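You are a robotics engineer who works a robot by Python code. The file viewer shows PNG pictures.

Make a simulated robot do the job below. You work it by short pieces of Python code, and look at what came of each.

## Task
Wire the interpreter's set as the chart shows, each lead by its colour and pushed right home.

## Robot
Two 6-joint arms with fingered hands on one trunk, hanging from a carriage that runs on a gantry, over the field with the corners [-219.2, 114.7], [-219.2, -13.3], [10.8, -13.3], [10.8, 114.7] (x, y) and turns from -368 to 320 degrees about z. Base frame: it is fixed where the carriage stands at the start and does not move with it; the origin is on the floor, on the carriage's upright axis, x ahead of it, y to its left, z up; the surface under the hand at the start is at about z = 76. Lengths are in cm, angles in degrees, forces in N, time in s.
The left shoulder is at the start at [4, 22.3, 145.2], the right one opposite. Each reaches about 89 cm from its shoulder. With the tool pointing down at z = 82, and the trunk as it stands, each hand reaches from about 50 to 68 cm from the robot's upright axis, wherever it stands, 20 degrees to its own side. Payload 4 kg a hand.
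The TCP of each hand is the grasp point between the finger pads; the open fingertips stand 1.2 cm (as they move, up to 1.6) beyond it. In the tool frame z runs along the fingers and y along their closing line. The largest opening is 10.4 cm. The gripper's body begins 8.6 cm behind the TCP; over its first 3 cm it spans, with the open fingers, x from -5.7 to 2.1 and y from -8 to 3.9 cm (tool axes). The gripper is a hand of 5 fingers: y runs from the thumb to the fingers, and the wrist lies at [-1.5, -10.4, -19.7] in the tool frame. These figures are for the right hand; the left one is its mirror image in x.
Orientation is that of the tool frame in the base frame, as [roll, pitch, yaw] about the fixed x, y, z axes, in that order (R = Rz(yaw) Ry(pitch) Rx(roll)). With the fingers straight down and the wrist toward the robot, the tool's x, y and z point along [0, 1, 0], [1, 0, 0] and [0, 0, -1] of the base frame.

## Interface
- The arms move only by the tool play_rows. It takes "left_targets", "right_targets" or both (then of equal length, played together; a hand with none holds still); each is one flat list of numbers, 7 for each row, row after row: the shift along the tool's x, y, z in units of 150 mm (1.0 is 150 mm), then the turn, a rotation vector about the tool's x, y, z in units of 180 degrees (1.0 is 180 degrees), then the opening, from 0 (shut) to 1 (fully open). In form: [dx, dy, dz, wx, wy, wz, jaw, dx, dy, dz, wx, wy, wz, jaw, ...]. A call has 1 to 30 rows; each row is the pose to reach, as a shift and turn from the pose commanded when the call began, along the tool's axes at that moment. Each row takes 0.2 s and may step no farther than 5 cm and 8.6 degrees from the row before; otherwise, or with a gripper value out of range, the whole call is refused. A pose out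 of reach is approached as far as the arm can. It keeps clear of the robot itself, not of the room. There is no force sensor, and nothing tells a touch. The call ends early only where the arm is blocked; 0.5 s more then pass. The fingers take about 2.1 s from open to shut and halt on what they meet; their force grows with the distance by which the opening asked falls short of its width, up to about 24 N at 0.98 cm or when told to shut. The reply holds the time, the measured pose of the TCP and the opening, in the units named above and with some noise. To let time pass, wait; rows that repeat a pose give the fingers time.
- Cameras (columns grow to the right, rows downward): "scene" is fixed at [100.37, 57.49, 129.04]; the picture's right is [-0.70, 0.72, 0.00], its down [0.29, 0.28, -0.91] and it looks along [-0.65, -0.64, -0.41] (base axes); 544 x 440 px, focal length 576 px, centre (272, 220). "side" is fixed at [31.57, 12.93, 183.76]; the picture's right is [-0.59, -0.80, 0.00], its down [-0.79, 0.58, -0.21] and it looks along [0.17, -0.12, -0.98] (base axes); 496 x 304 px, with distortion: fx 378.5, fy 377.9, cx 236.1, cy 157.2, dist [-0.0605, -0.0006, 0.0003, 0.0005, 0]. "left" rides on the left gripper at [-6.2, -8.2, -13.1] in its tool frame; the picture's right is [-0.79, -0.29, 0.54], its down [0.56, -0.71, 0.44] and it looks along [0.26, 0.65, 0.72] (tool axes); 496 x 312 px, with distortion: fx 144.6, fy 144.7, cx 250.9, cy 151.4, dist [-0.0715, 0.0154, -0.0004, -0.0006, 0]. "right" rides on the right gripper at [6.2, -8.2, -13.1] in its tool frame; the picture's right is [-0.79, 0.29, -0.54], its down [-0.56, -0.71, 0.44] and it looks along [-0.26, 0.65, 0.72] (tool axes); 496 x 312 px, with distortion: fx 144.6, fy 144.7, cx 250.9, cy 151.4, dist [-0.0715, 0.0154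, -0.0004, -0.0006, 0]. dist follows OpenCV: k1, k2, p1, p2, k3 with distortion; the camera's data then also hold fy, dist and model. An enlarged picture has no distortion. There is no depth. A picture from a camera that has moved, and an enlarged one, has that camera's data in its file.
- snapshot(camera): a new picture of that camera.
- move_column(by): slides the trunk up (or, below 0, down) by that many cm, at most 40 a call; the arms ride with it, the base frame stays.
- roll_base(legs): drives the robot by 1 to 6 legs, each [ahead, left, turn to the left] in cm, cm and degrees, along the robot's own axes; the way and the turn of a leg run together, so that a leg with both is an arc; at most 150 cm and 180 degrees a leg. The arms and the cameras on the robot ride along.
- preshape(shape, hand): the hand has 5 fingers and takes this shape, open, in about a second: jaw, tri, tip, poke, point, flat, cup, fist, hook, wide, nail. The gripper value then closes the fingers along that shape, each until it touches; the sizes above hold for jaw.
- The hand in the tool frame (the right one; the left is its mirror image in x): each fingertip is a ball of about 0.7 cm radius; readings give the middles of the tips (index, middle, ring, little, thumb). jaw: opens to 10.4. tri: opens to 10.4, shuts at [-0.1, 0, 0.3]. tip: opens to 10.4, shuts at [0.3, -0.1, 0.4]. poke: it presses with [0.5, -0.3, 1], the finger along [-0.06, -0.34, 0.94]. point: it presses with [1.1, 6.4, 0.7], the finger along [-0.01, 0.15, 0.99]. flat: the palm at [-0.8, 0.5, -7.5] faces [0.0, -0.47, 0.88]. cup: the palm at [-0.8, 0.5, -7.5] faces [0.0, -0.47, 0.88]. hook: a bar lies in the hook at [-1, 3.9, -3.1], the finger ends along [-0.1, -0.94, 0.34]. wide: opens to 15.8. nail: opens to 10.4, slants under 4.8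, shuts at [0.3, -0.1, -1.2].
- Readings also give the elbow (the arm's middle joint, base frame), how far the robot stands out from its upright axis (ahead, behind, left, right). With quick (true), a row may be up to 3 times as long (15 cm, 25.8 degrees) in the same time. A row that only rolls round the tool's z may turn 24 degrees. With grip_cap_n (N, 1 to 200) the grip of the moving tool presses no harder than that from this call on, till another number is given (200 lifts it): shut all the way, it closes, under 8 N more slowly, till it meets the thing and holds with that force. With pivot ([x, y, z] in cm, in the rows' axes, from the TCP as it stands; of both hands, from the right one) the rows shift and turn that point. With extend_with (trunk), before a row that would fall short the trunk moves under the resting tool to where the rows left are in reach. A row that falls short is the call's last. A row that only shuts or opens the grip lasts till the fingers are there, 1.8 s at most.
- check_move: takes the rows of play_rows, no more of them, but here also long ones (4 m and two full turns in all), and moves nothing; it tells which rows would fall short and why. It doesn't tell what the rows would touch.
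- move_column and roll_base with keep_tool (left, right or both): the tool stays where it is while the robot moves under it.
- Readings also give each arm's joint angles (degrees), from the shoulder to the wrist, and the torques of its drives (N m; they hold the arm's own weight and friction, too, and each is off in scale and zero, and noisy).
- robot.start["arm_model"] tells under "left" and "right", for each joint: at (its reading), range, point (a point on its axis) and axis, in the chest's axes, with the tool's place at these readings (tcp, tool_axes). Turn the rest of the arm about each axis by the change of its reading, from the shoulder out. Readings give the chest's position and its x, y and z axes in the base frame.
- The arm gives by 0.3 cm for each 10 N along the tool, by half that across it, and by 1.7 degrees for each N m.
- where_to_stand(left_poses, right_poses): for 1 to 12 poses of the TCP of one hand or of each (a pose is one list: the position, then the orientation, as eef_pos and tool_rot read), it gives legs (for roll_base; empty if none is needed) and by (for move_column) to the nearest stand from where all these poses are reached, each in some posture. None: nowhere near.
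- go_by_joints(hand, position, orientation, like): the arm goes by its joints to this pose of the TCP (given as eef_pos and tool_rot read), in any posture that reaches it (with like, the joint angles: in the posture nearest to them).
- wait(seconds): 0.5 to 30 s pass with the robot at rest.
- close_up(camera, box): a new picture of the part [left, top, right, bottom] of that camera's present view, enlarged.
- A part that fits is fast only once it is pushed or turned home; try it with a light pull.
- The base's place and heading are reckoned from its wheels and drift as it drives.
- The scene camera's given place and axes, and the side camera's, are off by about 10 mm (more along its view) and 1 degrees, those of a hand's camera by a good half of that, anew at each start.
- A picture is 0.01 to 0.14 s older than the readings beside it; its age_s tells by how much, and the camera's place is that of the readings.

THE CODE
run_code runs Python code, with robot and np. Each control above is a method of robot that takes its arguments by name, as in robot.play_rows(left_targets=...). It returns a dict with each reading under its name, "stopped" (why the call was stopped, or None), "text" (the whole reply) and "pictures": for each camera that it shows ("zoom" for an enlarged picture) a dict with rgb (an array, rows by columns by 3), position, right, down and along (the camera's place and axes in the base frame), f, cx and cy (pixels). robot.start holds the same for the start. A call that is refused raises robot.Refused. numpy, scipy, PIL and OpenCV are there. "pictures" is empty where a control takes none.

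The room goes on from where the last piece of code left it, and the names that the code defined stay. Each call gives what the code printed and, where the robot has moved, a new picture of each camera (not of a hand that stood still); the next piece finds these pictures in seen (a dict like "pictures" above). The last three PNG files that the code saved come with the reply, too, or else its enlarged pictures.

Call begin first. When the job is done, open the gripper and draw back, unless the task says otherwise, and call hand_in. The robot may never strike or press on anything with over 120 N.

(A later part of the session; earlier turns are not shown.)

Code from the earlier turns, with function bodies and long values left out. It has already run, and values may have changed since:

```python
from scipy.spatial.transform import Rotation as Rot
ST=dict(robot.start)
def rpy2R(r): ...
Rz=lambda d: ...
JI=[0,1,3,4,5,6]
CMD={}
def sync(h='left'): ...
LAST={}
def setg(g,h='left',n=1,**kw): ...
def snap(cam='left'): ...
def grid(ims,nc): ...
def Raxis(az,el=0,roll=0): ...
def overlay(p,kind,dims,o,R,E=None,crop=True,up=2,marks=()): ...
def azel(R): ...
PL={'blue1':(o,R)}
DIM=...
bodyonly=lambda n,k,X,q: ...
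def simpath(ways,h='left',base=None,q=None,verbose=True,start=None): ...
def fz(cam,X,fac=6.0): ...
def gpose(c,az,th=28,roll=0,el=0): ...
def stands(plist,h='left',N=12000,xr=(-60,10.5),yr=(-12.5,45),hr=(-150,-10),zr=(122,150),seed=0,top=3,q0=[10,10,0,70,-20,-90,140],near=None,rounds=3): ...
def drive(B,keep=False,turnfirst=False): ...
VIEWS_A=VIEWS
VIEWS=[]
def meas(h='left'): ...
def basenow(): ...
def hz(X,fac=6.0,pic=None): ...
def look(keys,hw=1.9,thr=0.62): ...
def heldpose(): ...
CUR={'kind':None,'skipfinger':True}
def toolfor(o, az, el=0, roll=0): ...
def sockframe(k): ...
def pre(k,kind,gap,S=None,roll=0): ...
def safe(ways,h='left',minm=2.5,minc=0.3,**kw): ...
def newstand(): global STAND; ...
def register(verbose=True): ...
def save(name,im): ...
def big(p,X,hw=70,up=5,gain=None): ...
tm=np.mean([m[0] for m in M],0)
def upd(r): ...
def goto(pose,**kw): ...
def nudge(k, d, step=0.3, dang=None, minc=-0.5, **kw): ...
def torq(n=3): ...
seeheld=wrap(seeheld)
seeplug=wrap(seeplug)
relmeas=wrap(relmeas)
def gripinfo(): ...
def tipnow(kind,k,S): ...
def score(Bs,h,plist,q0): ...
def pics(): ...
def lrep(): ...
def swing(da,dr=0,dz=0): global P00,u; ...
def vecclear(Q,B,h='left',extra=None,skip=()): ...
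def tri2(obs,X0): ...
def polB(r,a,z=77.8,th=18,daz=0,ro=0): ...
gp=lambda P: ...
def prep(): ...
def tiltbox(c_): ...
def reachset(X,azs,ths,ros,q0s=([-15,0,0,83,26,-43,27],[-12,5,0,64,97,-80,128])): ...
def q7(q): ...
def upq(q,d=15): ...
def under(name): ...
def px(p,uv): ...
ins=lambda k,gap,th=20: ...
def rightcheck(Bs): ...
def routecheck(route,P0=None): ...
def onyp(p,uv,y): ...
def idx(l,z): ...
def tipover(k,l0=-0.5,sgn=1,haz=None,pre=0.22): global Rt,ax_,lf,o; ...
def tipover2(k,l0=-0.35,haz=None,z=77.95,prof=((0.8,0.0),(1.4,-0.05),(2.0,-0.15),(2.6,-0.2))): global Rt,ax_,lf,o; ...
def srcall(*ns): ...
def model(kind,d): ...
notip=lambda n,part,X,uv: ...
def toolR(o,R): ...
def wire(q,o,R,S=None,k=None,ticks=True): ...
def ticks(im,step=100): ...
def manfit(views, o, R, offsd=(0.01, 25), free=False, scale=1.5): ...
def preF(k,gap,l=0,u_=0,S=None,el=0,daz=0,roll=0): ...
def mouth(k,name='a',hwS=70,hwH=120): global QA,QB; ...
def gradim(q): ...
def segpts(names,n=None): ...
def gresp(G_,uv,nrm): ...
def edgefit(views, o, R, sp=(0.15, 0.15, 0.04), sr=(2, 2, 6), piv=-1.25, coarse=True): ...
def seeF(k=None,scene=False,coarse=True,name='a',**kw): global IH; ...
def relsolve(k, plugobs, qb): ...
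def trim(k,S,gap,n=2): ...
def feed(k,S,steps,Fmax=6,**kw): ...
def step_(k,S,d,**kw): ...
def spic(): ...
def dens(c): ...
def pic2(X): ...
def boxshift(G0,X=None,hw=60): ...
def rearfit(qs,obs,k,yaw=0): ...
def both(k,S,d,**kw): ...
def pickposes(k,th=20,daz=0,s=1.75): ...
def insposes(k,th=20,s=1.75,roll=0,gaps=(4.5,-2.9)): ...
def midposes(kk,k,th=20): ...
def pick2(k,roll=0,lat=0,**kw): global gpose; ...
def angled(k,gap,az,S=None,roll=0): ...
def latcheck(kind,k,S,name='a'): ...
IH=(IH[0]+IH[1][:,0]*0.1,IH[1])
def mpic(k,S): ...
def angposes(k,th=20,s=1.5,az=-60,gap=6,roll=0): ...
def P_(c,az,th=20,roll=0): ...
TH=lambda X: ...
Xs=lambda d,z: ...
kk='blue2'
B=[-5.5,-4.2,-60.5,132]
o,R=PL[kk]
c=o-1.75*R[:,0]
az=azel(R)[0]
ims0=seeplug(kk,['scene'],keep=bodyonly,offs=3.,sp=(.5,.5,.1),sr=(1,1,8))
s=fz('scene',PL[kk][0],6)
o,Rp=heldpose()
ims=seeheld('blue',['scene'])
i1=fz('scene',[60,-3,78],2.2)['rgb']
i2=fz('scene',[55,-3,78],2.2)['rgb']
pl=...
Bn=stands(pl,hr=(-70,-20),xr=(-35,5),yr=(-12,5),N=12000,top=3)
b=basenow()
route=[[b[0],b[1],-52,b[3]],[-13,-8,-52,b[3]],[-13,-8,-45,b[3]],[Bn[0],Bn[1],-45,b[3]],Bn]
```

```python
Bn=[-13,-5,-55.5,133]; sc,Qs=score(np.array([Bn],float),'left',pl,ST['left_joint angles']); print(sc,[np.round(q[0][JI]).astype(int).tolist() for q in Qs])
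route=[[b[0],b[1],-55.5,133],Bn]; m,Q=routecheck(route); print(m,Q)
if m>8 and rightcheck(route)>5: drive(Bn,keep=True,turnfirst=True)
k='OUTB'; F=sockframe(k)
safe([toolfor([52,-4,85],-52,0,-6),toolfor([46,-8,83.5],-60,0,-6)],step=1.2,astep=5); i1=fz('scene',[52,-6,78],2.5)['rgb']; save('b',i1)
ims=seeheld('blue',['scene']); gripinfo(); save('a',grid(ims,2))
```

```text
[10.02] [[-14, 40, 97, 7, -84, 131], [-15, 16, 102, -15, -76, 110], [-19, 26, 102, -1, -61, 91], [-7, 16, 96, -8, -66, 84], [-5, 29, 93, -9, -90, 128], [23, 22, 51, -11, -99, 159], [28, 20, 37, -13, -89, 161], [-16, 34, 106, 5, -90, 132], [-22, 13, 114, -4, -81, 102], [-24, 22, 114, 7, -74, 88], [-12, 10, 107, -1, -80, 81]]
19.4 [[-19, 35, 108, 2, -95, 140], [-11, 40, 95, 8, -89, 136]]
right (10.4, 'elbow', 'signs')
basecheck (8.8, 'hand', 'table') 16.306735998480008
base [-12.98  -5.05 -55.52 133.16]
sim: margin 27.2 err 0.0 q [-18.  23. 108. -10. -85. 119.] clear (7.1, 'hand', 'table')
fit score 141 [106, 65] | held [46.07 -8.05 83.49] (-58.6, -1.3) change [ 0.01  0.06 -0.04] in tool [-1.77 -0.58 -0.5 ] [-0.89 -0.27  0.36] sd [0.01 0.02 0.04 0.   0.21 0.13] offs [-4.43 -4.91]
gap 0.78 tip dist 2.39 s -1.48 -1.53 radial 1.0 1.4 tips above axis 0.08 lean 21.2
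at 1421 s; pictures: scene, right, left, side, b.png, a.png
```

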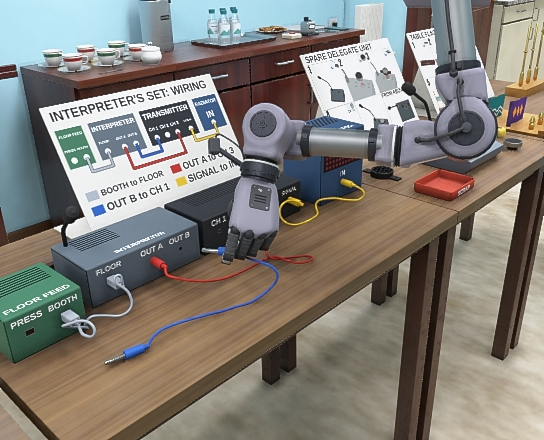

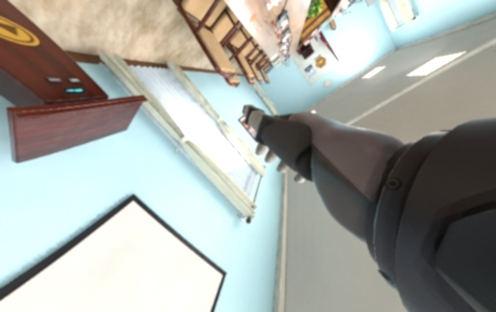

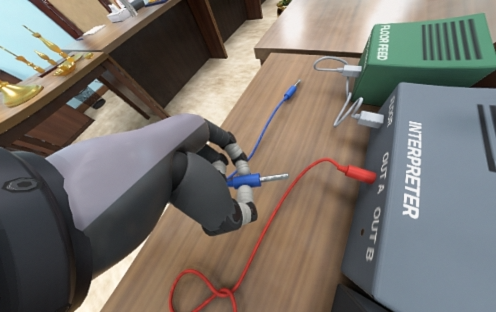

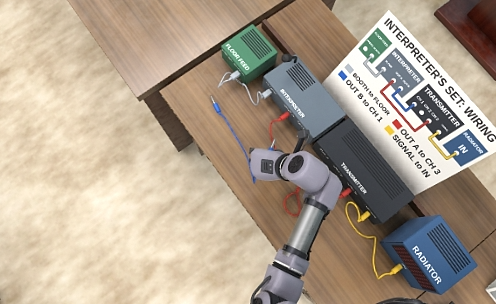

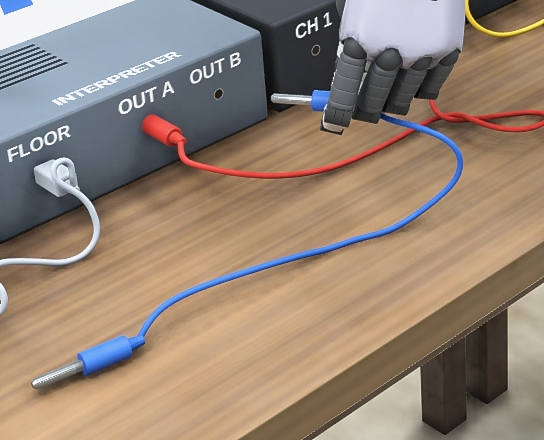

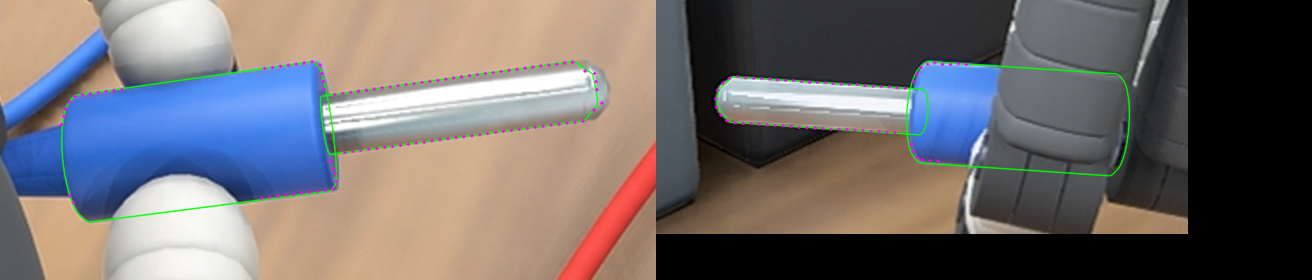

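```python
k='CH1'; F=sockframe(k); newstand(); DET=[]; look(['OUTB','CH1','CH2'])
safe([toolfor([41,-8,83.5],-68,0,-12)],step=1.2,astep=5); look(['OUTB','CH1','CH2'])
safe([toolfor([37,-9.5,82.5],-76,0,-18)],step=1.2,astep=5); look(['OUTB','CH1','CH2']); register(); snap(); sync('left')
i1=fz('scene',[50,-6,78],2.5)['rgb']; save('b',i1)
goto(angled(k,4.2,-72,roll=-18),step=1.0)
ims=relmeas('blue',k); save('a',grid(ims,2)); Sa=LAST['S'].copy()
```

```text
OUTB 0.93 
sim: margin 27.1 err 0.0 q [-26.  24. 117.  -4. -81. 115.] clear (6.9, 'hand', 'table')
OUTB 0.89 CH1 0.95 
sim: margin 24.7 err 0.0 q [-28.  22. 119.   1. -79. 107.] clear (5.7, 'hand', 'table')
OUTB 0.87 CH1 0.95 CH2 0.93 
W [ 0.11  0.05  0.02 -0.34] rms px 3.521994145021885 n 6
sim: margin 20.9 err 0.0 q [-23.  11. 114.  -8. -80. 104.] clear (3.4, 'hand', 'table')
fit score 104 [96, 43] | det 0 0.93; det 1 0.96; res [array([-1.4,  1.1]), array([-3.2, -1. ])]
socket [ 36.42 -19.27  79.86] vs map [-0.02 -0.16 -0.33] | tip (depth,left,up) [-4.34 -0.01  0.27] angles [17.66  0.39] | slip [ 0.    0.01 -0.  ] offs [-2.23 -8.02]
at 1425 s; pictures: scene, left, side, b.png, a.png
```

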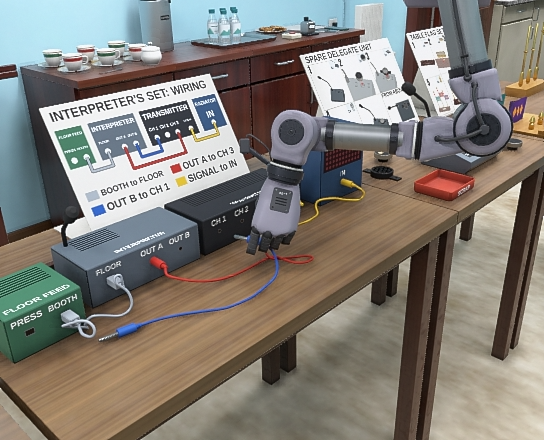

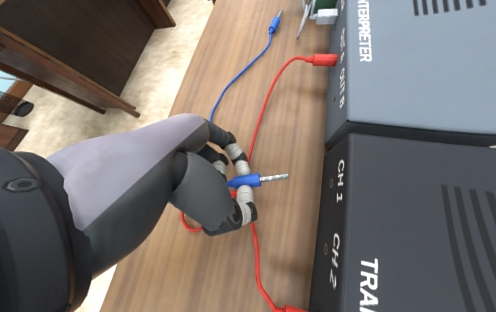

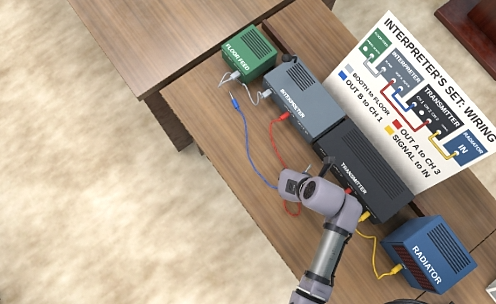

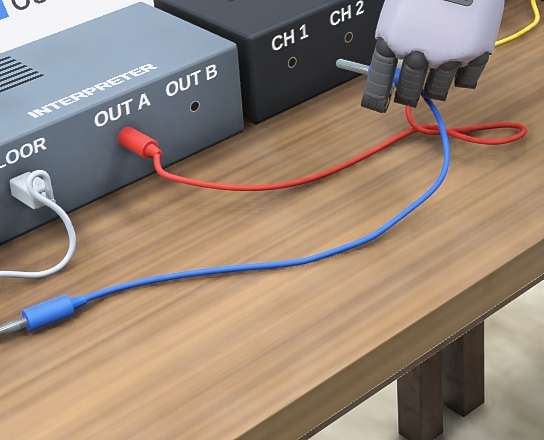

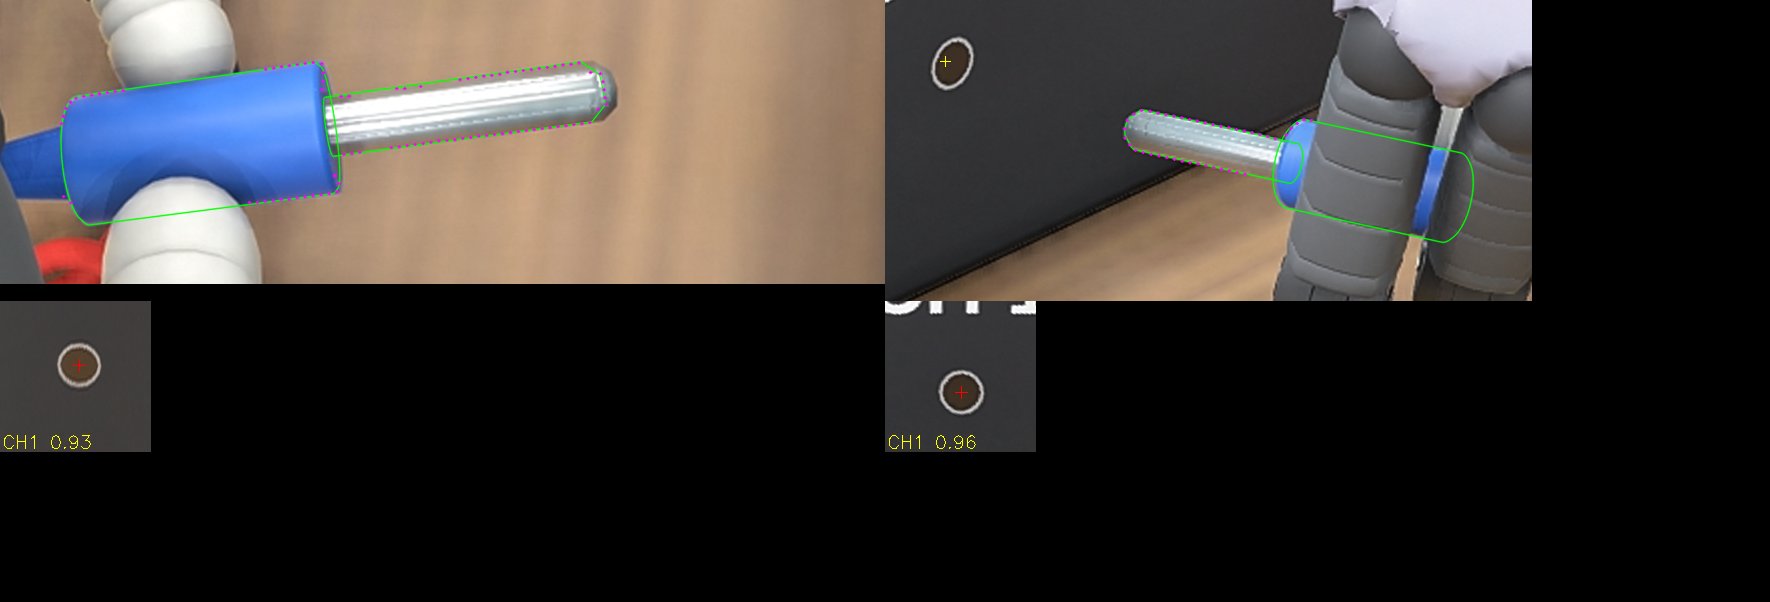

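```python
S1=Sa+[0,0,0.03]
simpath([pre(k,'blue',4.0,S1,roll=-18),pre(k,'blue',-2.9,S1,roll=-18)])
safe([pre(k,'blue',3.8,S1,roll=-18)],step=1,astep=4); d=latcheck('blue',k,S1)
X=S1-F[:,0]*2; save('b',big(fz('scene',X,6),X,120,4,0.6)['rgb'])
```

```text
sim: margin 17.8 err 0.02 q [-12.   8. 107.  -5. -78.  84.] clear (0.2, 'thumb', 'trans')
sim: margin 22.6 err 0.02 q [-23.  18. 113.   2. -74.  90.] clear (3.1, 'hand', 'table')
fit score 87 [104] | held [ 36.55 -12.46  79.86] (-86.1, -1.0) change [ 0.07  0.06 -0.02] in tool [-1.84 -0.54 -0.45] [-0.91 -0.21  0.36] sd [0.01 0.01 0.03 0.   0.9  0.47] offs []
tip vs S [-3.91  0.33 -0.07] azel (-86.1, -1.0) | det 0.88 socket at tip height vs tip [ 3.82 -0.32  0.  ] ray slope [-0.33 -0.11  1.  ]
at 1427 s; pictures: scene, left, side, a.png, b.png
```

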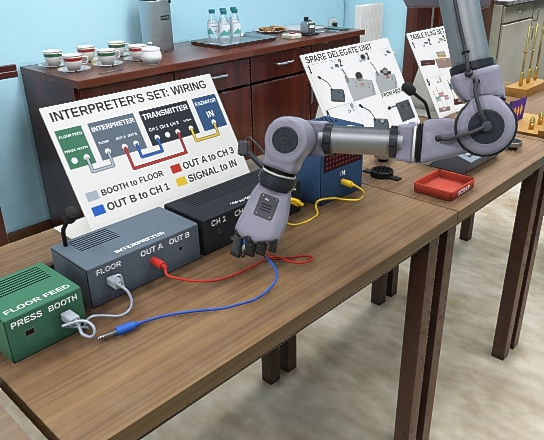

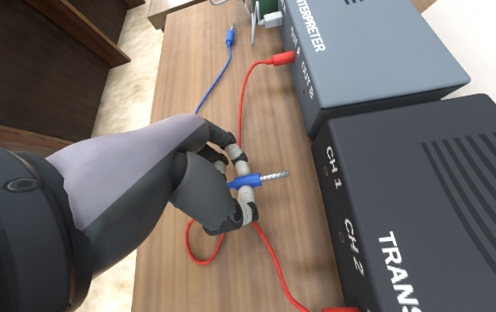

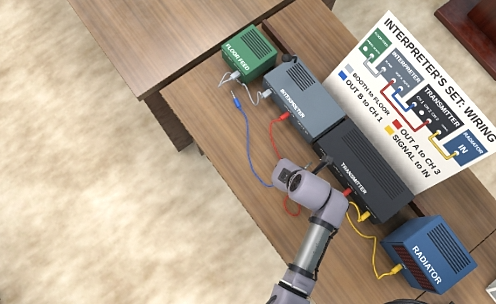

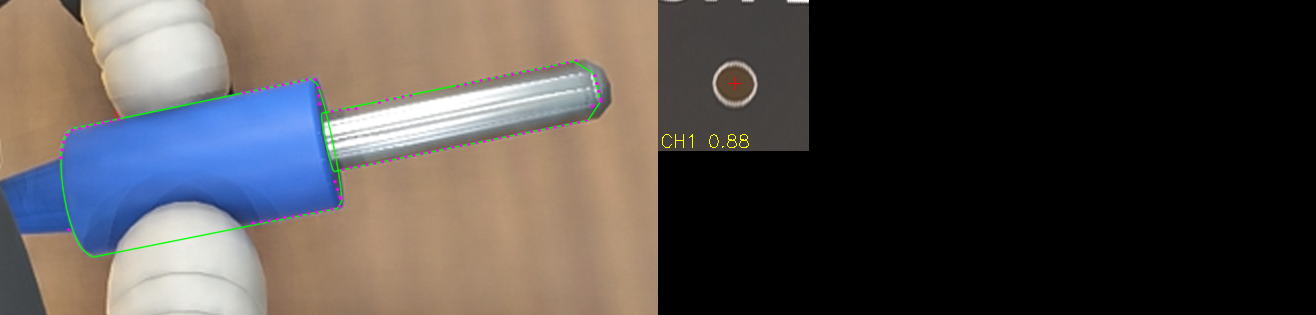

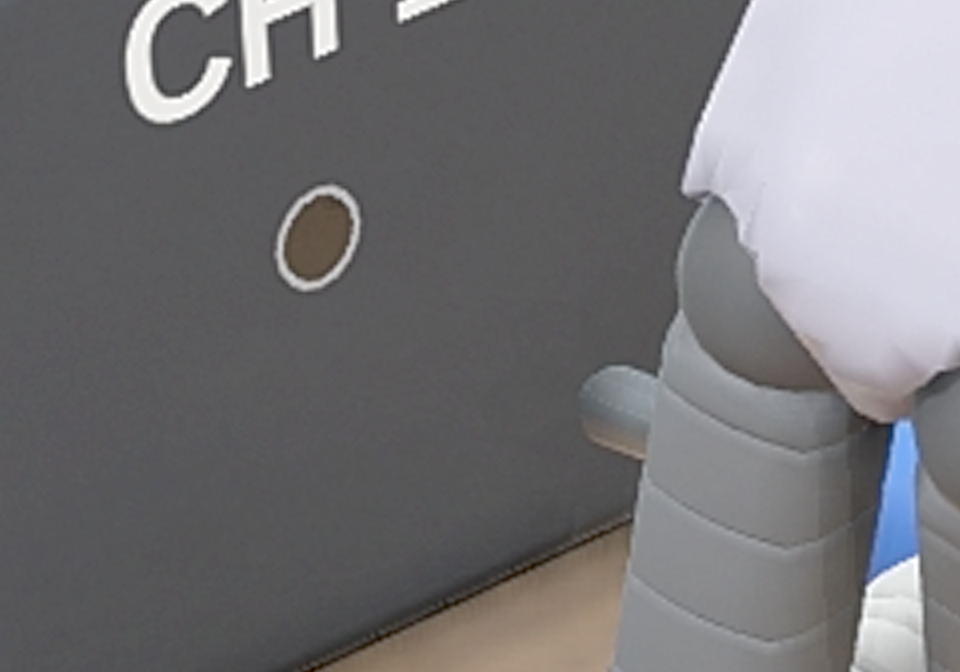

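```python
safe([pre(k,'blue',2.3,S1,roll=-18)],step=0.6,astep=2); d=latcheck('blue',k,S1)
X=S1-F[:,0]*1.2; i1=big(hz(X,6),X,130,2.7,0.6)['rgb']; i2=big(fz('scene',X,6),X,90,3.9,0.6)['rgb']; save('b',grid([i1,i2],2))
```

```text
sim: margin 27.5 err 0.0 q [-22.  18. 112.   3. -73.  85.] clear (3.0, 'hand', 'table')
fit score 90 [104] | held [ 36.38 -13.99  79.71] (-93.2, 0.8) change [-0.08 -0.08 -0.01] in tool [-1.75 -0.6  -0.48] [-0.9  -0.26  0.36] sd [0.01 0.01 0.03 0.   0.88 0.45] offs []
tip vs S [-2.38 -0.2  -0.14] azel (-93.2, 0.8) | det 0.87 socket at tip height vs tip [2.4  0.26 0.  ] ray slope [-0.26 -0.13  1.  ]
at 1428 s; pictures: scene, left, side, a.png, b.png
```

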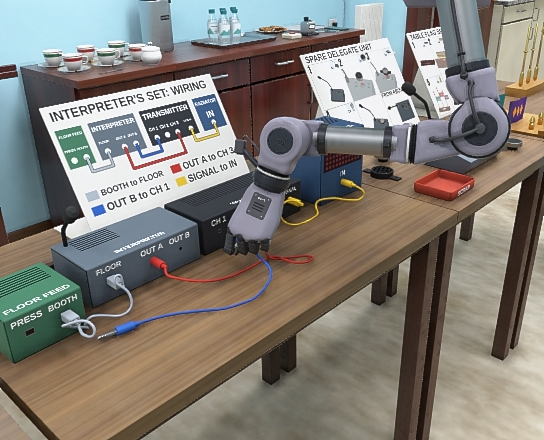

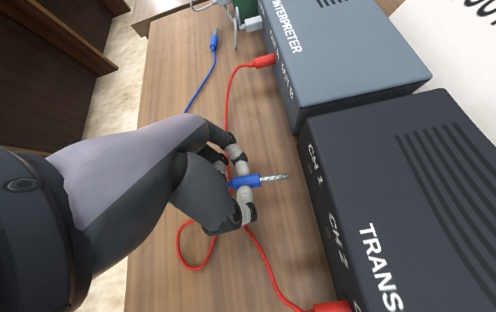

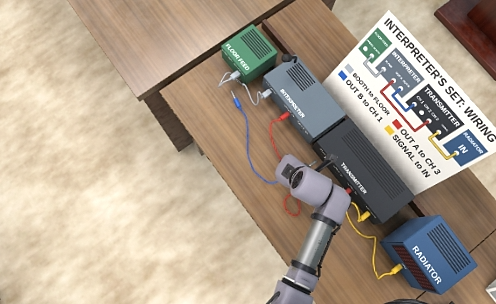

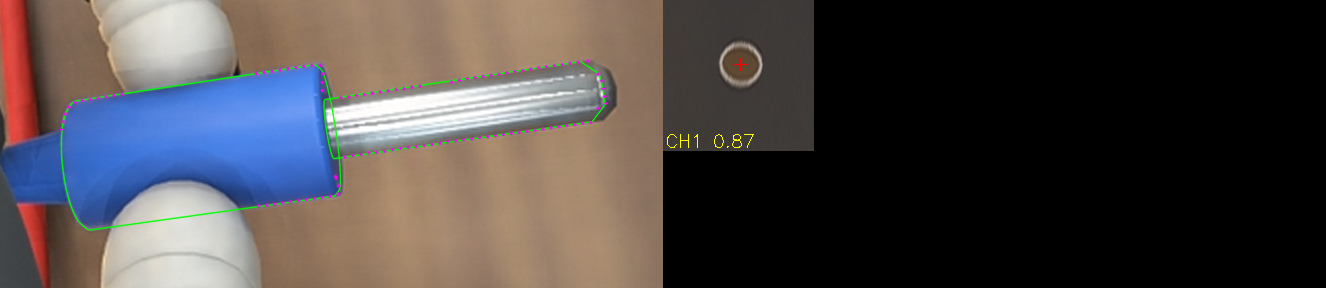

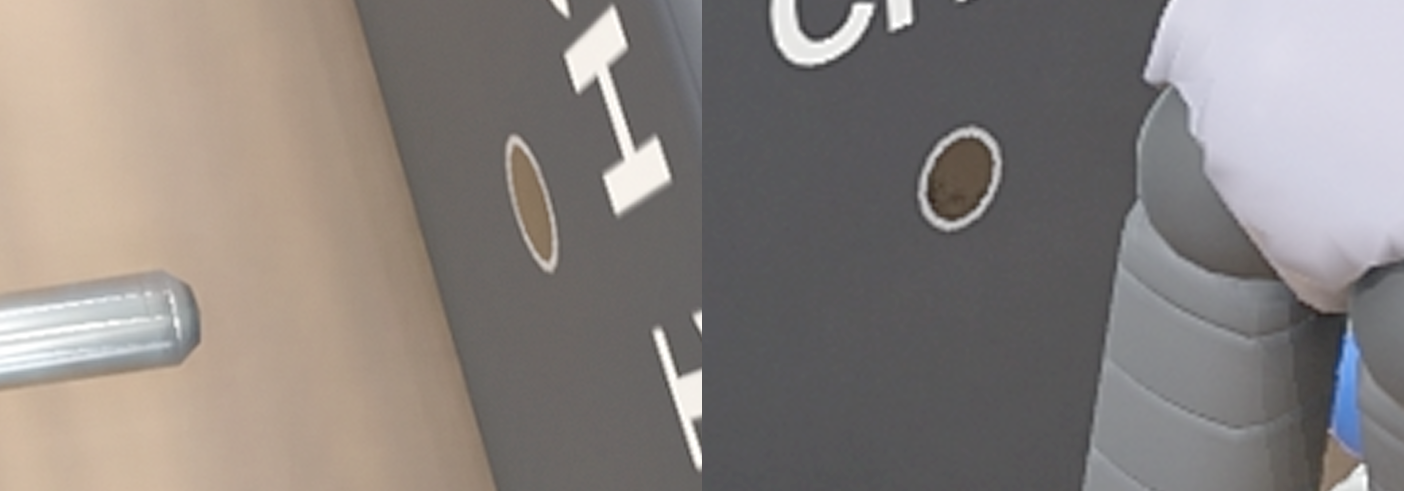

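```python
setg(0,n=3,grip_cap_n=17); d=latcheck('blue',k,S1)
for it in range(2):
    o,Rp=heldpose(); az,el=azel(Rp); tip=o+2.9*Rp[:,0]
    p,R=CMD['left']; D=Rz(-90-az); dz=S1[2]-tip[2]
    pm,Rm=meas(); pn=p+(tip+D@(pm-tip)-pm)+F@np.array([0.15,d[1],dz*0.7])
    safe([(pn,D@R)],step=0.3,astep=1.5,minc=-0.5); d=latcheck('blue',k,S1)
X=S1-F[:,0]*1.2; i1=big(hz(X,6),X,130,2.7,0.6)['rgb']; i2=big(fz('scene',X,6),X,90,3.9,0.6)['rgb']; save('b',grid([i1,i2],2))
```

```text
fit score 92 [106] | held [ 36.45 -13.97  79.75] (-92.6, 0.3) change [-0.    0.03  0.03] in tool [-1.77 -0.57 -0.5 ] [-0.9  -0.25  0.37] sd [0.01 0.01 0.03 0.   0.88 0.45] offs []
tip vs S [-2.4  -0.1  -0.12] azel (-92.6, 0.3) | det 0.86 socket at tip height vs tip [2.42 0.16 0.  ] ray slope [-0.26 -0.13  1.  ]
sim: margin 26.5 err 0.01 q [-21.  16. 112.   2. -74.  88.] clear (3.1, 'hand', 'table')
Traceback (most recent call last):
  File "code349", line 2, in latcheck
    ims=seeheld(kind,[],sr=(2,1,5),sp=(.2,.2,.05)); o,Rp=heldpose(); F=sockframe(k); tip=o+2.9*Rp[:,0]
  File "code61", line 33, in g
    def g(*a,**k): snap(); CUR['occ']=occl(); return fn(*a,**k)
                                                     ~~^^^^^^^^
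  File "code44", line 58, in seeheld
    o2,R2,d=fitplug(pics,*DIM[kind],o,R,keep=keep,sp=sp,sr=sr,offs=[1e-3]+[offs]*(len(pics)-1),**kw); p,Rt=meas(); IH=(Rt.T@(o2-p),Rt.T@R2)
            ~~~~~~~^^^^^^^^^^^^^^^^^^^^^^^^^^^^^^^^^^^^^^^^^^^^^^^^^^^^^^^^^^^^^^^^^^^^^^^^^^^^^^^^^
  File "code83", line 14, in fitplug
    FIT.update(best[2]); FIT['score']=best[0]; print('fit score',round(best[0]),[len(E) for E in FIT['E']],end=' | '); return best[1]
               ~~~~^^^
TypeError: 'NoneType' object is not subscriptable
at 1430 s; pictures: scene, side, a.png
```

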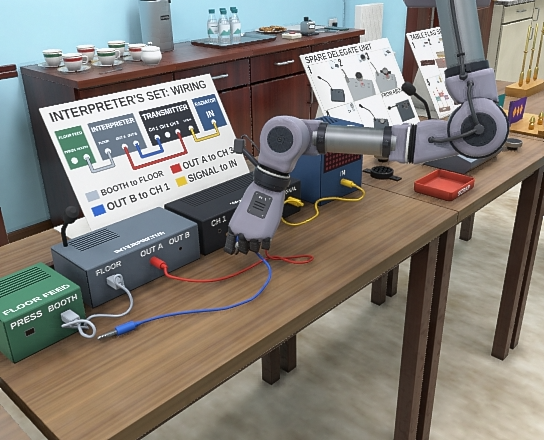

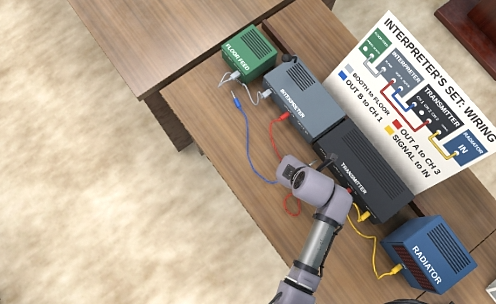

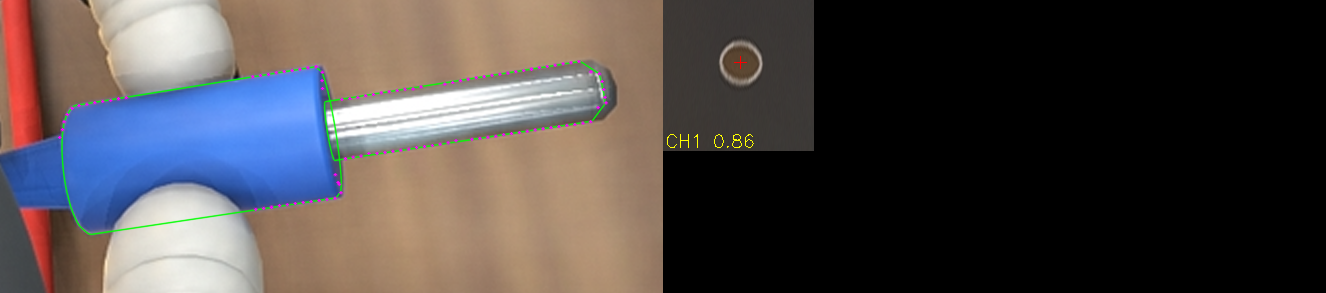

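```python
pic=snap(); o,Rp=heldpose(); q=hz(o,4,pic); save('a',overlay(q,*DIM['blue'],o,Rp,[])); save('b',pic['rgb']); print(ST['left_fingertips'],ST['left_finger_gap'],o,azel(Rp))
```

```text
[[-0.78, 0.84, -1.22], [1.02, -0.17, -5.86], [2.76, -0.39, -6.64], [4.26, -0.64, -7.06], [-0.1, -1.49, -1.27]] 0.82 [ 28.5  -18.96 108.8 ] (-7.3, 16.4)
at 1430 s; pictures: a.png, b.png
```

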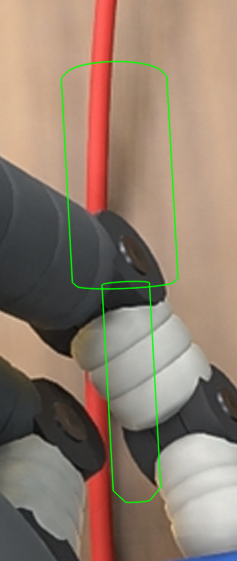

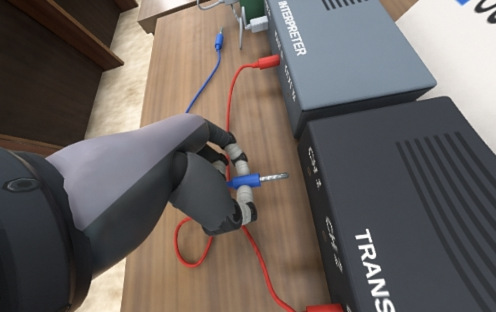

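```python
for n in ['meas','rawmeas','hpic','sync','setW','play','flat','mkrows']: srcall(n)
print(IH, meas(), CMD['left'])
```

```text
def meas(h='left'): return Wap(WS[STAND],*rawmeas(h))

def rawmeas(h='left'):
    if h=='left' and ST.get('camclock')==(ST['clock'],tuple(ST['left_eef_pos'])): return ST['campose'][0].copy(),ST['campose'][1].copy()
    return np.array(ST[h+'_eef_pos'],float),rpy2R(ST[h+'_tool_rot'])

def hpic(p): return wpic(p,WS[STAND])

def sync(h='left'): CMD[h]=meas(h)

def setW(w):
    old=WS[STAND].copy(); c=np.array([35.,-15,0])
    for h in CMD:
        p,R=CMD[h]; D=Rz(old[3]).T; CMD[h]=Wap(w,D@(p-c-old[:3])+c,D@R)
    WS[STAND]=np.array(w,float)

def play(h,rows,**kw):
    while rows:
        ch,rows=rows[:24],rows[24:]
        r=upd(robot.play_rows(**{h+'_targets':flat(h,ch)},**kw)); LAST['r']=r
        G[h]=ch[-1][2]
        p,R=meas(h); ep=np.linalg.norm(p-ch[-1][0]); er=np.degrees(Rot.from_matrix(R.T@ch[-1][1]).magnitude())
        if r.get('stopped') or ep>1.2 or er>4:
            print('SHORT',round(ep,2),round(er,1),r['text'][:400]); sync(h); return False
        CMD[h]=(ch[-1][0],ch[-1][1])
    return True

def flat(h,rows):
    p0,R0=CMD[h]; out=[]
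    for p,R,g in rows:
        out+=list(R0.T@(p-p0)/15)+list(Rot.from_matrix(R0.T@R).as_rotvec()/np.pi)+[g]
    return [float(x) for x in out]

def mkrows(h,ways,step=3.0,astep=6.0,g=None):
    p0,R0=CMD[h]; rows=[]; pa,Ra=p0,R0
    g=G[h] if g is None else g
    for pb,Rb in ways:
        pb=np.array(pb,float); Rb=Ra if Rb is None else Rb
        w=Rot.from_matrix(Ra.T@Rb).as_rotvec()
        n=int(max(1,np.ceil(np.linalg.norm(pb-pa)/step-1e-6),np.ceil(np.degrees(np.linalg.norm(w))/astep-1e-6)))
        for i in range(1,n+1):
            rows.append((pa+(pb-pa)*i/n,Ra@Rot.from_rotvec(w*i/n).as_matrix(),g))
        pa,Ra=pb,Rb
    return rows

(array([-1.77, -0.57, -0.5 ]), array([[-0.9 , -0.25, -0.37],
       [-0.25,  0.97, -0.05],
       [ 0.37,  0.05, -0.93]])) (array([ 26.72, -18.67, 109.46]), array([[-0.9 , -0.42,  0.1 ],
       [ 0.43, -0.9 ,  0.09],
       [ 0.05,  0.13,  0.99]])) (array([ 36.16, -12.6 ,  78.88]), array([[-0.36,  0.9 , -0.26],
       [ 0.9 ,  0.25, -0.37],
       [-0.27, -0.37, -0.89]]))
at 1430 s; pictures: none, as the robot has not moved
```

```python
import linecache,re
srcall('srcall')
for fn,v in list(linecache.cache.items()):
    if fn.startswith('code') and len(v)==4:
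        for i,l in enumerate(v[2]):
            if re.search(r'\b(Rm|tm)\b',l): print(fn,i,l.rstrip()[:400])
print(tm)
```

```text
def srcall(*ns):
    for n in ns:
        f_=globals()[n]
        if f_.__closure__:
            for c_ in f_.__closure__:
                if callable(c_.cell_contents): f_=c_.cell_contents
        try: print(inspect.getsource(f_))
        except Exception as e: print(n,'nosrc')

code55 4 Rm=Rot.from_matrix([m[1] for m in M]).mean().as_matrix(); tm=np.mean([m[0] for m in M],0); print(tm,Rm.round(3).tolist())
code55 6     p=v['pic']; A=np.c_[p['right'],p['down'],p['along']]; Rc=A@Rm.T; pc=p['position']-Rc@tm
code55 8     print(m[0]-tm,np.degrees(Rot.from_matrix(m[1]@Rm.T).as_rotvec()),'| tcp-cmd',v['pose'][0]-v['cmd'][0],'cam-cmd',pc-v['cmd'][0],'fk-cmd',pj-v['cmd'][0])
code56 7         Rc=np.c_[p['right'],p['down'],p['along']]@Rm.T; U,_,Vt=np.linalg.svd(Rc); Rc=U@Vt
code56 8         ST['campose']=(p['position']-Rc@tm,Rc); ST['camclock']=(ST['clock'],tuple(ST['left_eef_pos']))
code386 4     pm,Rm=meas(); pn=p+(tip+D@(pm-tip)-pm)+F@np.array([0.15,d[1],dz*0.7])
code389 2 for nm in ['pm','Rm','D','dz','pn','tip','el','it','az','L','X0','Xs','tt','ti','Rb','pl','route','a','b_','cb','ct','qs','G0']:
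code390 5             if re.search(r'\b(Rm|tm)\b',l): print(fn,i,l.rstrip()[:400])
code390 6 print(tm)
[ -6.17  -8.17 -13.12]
at 1430 s; pictures: none, as the robot has not moved
```

```python
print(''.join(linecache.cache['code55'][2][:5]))
Ms=[]
for j in range(12):
    robot.wait(seconds=0.5); r=robot.snapshot(camera='left'); p_=r['pictures']['left']; Rt_=rpy2R(r['left_tool_rot'])
    Ms.append((Rt_.T@(np.array(p_['position'])-np.array(r['left_eef_pos'])),Rt_.T@np.c_[p_['right'],p_['down'],p_['along']]))
Rm=Rot.from_matrix([m[1] for m in Ms]).mean().as_matrix(); print(Rm.round(3).tolist(),np.mean([m[0] for m in Ms],0),tm)
print('spread',np.std([np.degrees(Rot.from_matrix(m[1]@Rm.T).as_rotvec()) for m in Ms],0))
Rm_KEEP=Rm.copy()
snap(); print(meas()[0],CMD['left'][0],np.degrees(Rot.from_matrix(meas()[1].T@CMD['left'][1]).as_rotvec())); d=latcheck('blue',k,S1)
```

```text
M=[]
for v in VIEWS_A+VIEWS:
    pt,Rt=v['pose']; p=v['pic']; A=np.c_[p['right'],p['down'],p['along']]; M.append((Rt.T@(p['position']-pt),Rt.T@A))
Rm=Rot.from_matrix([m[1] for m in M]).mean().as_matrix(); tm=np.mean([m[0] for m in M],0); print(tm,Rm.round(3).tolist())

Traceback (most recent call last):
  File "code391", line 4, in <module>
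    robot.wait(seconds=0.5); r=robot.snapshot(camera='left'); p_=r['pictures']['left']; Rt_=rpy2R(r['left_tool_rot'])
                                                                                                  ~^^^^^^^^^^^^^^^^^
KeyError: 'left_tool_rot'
at 1430 s; pictures: scene, side
```

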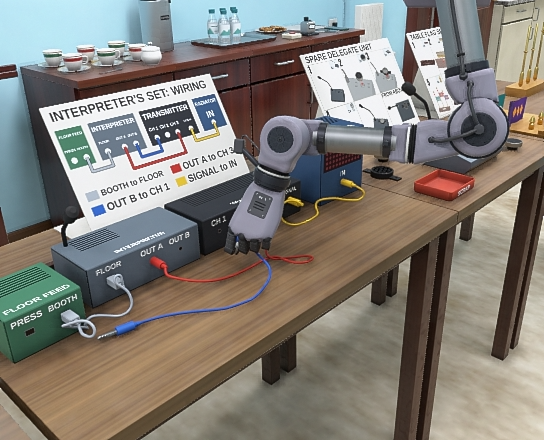

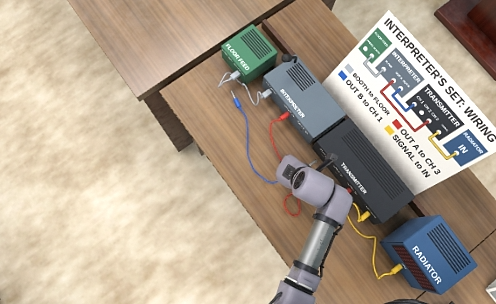

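```python
Ms=[]
for v_ in VIEWS_A+VIEWS:
    if 'pose' in v_ and 'pic' in v_:
        pt_,Rt_=v_['pose']; p_=v_['pic']; Ms.append((Rt_.T@(p_['position']-pt_),Rt_.T@np.c_[p_['right'],p_['down'],p_['along']]))
Rm=Rot.from_matrix([m[1] for m in Ms]).mean().as_matrix(); print(len(Ms),Rm.round(3).tolist(),np.round(np.mean([m[0] for m in Ms],0)-tm,4))
Rm_KEEP=Rm.copy()
upd(robot.wait(seconds=0.5)); snap(); print(meas()[0],CMD['left'][0],np.degrees(Rot.from_matrix(meas()[1].T@CMD['left'][1]).as_rotvec())); d=latcheck('blue',k,S1)
```

```text
10 [[-0.789, 0.558, 0.258], [-0.288, -0.707, 0.646], [0.543, 0.435, 0.718]] [0. 0. 0.]
[ 36.1  -12.5   78.75] [ 36.16 -12.6   78.88] [ 0.07 -0.03 -0.27]
fit score 60 [88] | held [ 36.35 -14.03  79.88] (-90.3, -0.0) change [ 0.    0.01 -0.  ] in tool [-1.77 -0.56 -0.5 ] [-0.9  -0.25  0.37] sd [0.01 0.01 0.03 0.   0.91 0.47] offs []
tip vs S [-2.34 -0.08 -0.01] azel (-90.3, -0.0) | det 0.84 socket at tip height vs tip [2.24 0.01 0.  ] ray slope [-0.24 -0.12  1.  ]
at 1431 s; pictures: scene, side, a.png
```

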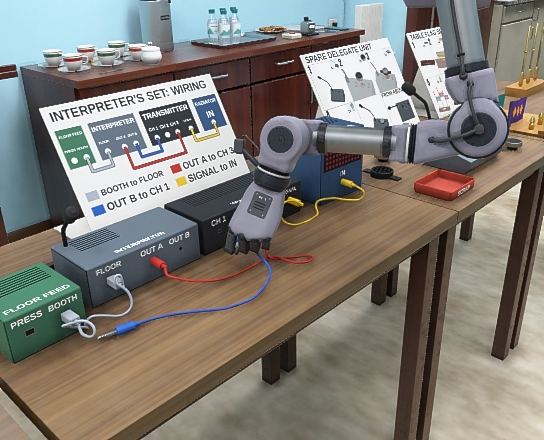

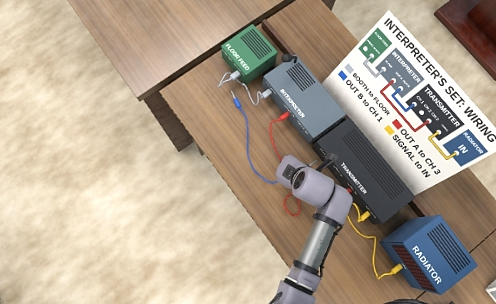

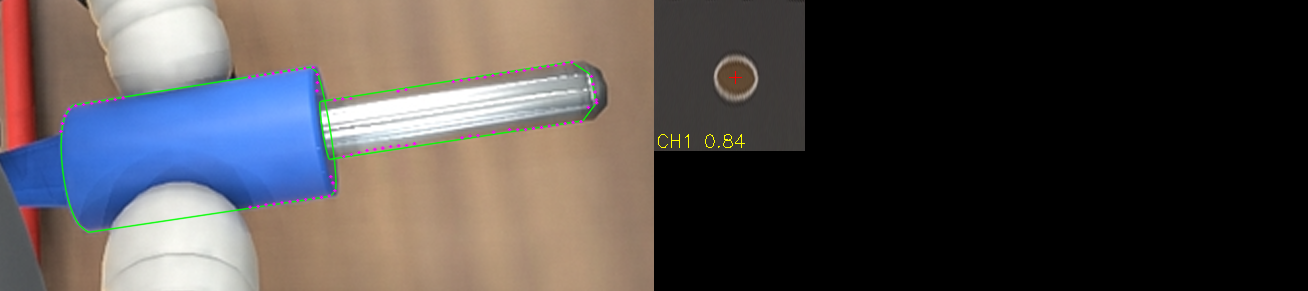

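```python
nudge(k,[1.65,0,0.02],step=0.3); CUR['kind']='blue'
X=S1-F[:,0]*0.4; i1=big(hz(X,6),X,100,3.5,0.6)['rgb']; i2=big(fz('scene',X,6),X,70,5,0.6)['rgb']; save('a',grid([i1,i2],2)); print(tipnow('blue',k,S1))
```

```text
sim: margin 23.8 err 0.0 q [-18.  14. 111.   0. -75.  86.] clear (3.1, 'hand', 'table')
(array([-0.79,  0.1 ,  0.09]), (-90.3, -0.2))
at 1432 s; pictures: scene, left, side, a.png
```

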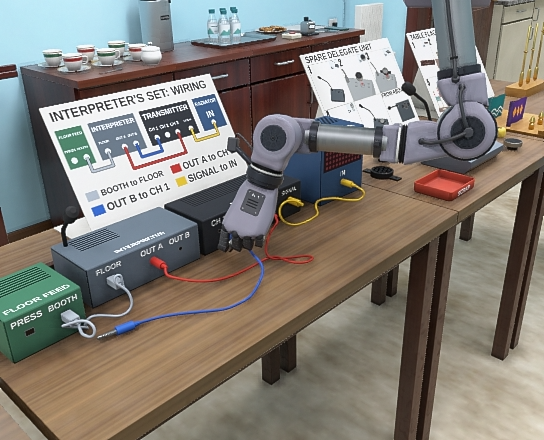

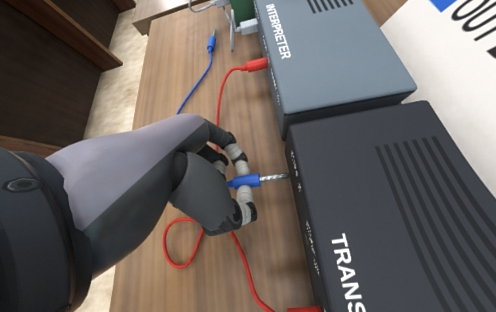

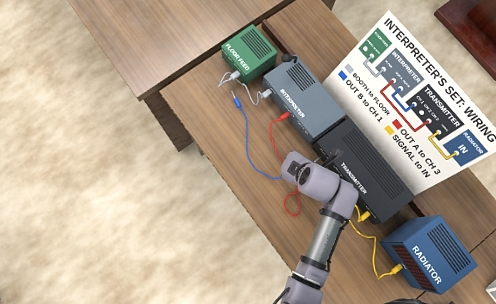

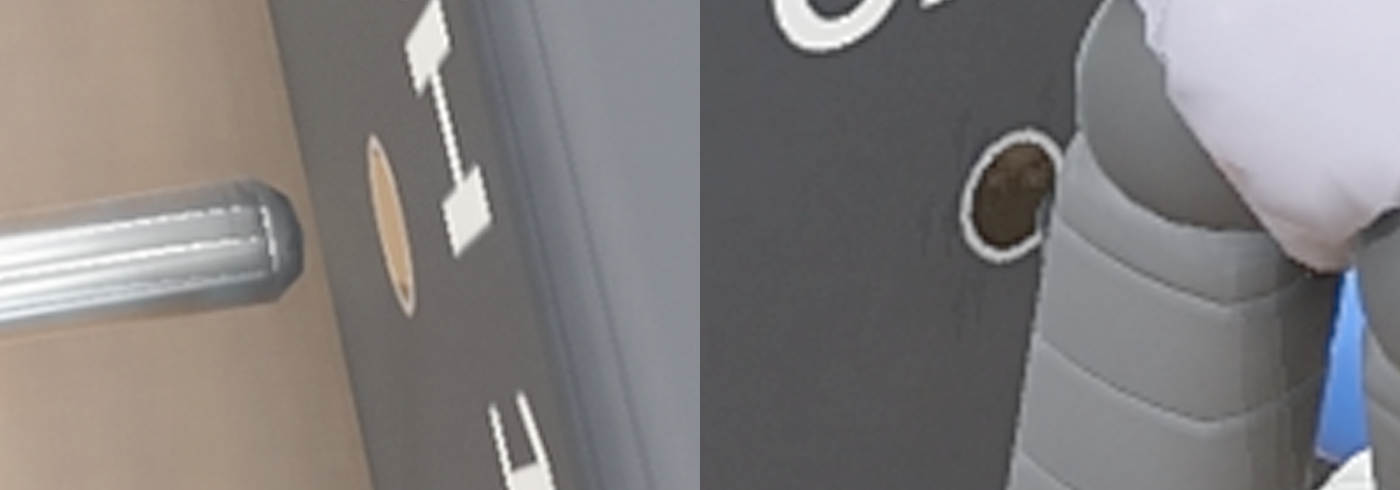

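```python
T0=torq(1); ims=[]
feed(k,S1,[.25,.25,.25,.25,.3,.3],Fmax=7); save('a',grid(ims,3))
```

```text
tip [-0.51  0.07  0.02] lag [-0.18  0.1  -0.11] F [ 2.8 -1.2 -1.2] [-0.66, 0.88, -1.1] [-0.14, -1.43, -1.3]
tip [-0.18  0.06  0.04] lag [-0.1   0.08 -0.09] F [ 1.7 -3.6  0.3] [-0.79, 0.72, -1.28] [-0.02, -1.5, -1.37]
tip [ 0.05  0.1  -0.04] lag [-0.12  0.13 -0.17] F [ 5.1 -0.9 -2.8] [-0.79, 0.72, -1.28] [-0.08, -1.45, -1.37]
tip [0.35 0.11 0.03] lag [-0.07  0.13 -0.1 ] F [ 3.4 -1.  -1.7] [-0.79, 0.72, -1.28] [-0.04, -1.51, -1.45]
tip [0.73 0.11 0.03] lag [ 0.01  0.15 -0.1 ] F [ 4.5 -1.4 -2.7] [-0.79, 0.72, -1.28] [-0.04, -1.51, -1.45]
tip [0.93 0.09 0.09] lag [-0.09  0.12 -0.03] F [ 5.6 -1.5 -3. ] [-0.79, 0.72, -1.28] [0.01, -1.49, -1.37]
at 1438 s; pictures: scene, left, side, a.png
```

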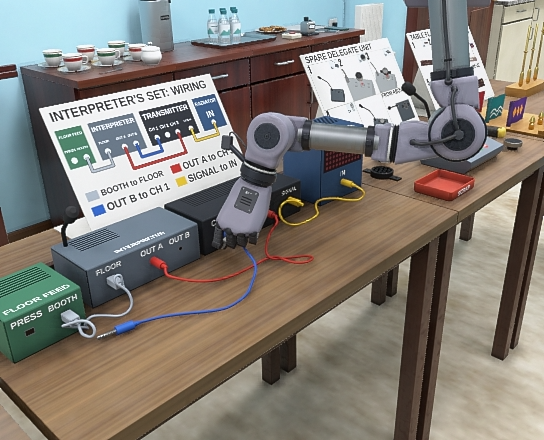

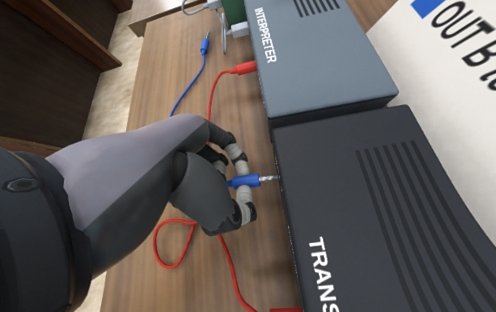

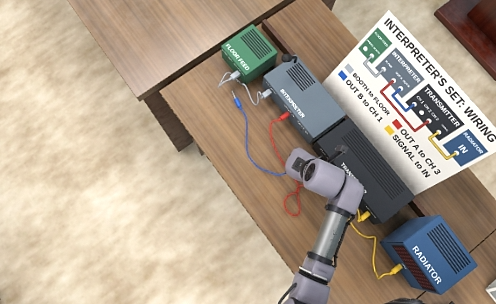

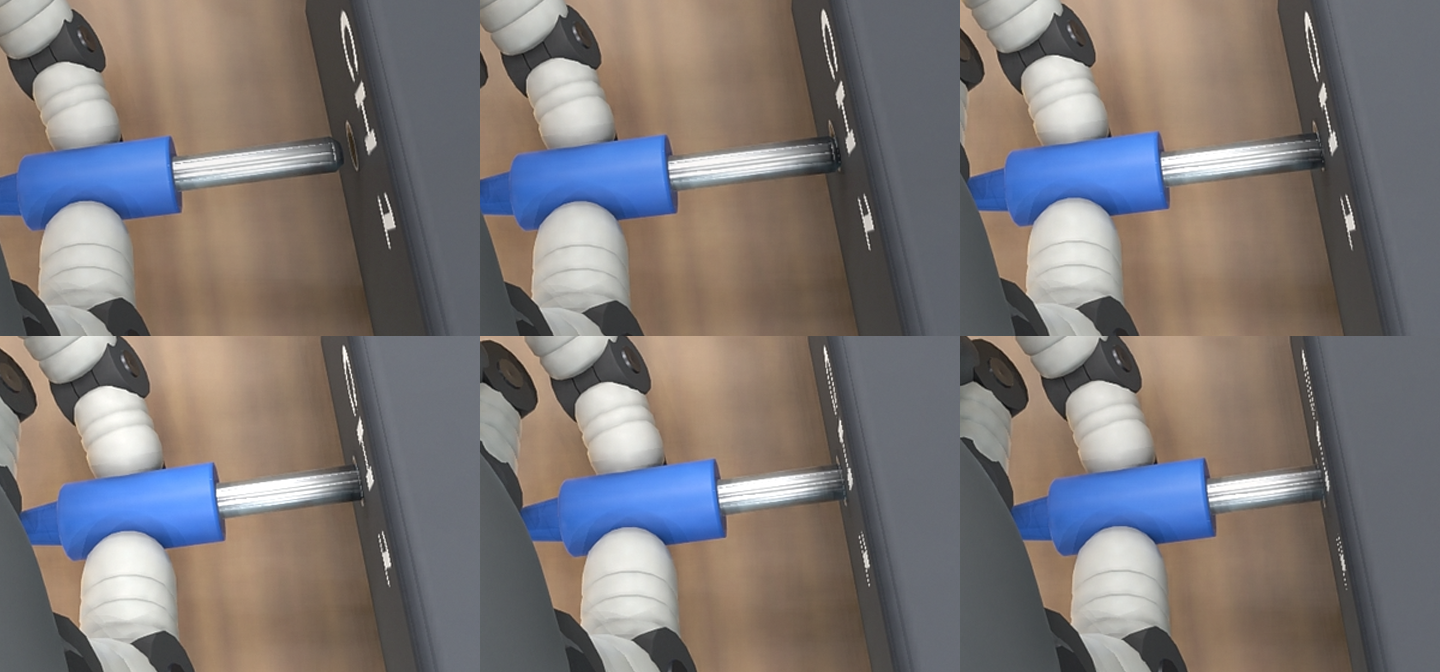

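```python
ims=[]
feed(k,S1,[.3,.3,.3],Fmax=12,grip_cap_n=22); feed(k,S1,[.25,.25,.25,.2,.2],Fmax=19,grip_cap_n=30); save('a',grid(ims,4))
```

```text
tip [0.9  0.06 0.08] lag [-0.43  0.09 -0.04] F [ 7.7 -1.7 -2.4] [-0.79, 0.72, -1.28] [-0.07, -1.26, -1.34]
tip [ 1.36  0.14 -0.05] lag [-0.26  0.17 -0.18] F [ 8.6 -1.9 -2.7] [-0.79, 0.72, -1.28] [-0.01, -1.28, -1.46]
tip [ 1.67  0.11 -0.09] lag [-0.25  0.13 -0.21] F [ 9.   0.7 -4.7] [-0.79, 0.72, -1.28] [-0.01, -1.28, -1.46]
tip [ 1.67  0.04 -0.06] lag [-0.5   0.05 -0.17] F [ 9.4 -1.4 -1.2] [-0.79, 0.72, -1.28] [-0.01, -1.28, -1.46]
tip [ 1.87  0.1  -0.1 ] lag [-0.55  0.12 -0.21] F [15.5 -0.1 -5.3] [-0.79, 0.72, -1.28] [-0.01, -1.28, -1.46]
tip [ 1.86  0.19 -0.18] lag [-0.81  0.21 -0.29] F [18.3  0.1 -5.6] [-0.79, 0.72, -1.28] [-0.01, -1.28, -1.46]
tip [ 2.34  0.03 -0.15] lag [-0.53  0.02 -0.27] F [16.1  1.6 -5.6] [-0.79, 0.72, -1.28] [-0.01, -1.28, -1.46]
tip [2.46 0.14 0.01] lag [-0.61  0.14 -0.11] F [15.3 -1.1 -3.5] [-0.79, 0.72, -1.28] [-0.13, -1.26, -1.48]
at 1445 s; pictures: scene, left, side, a.png
```

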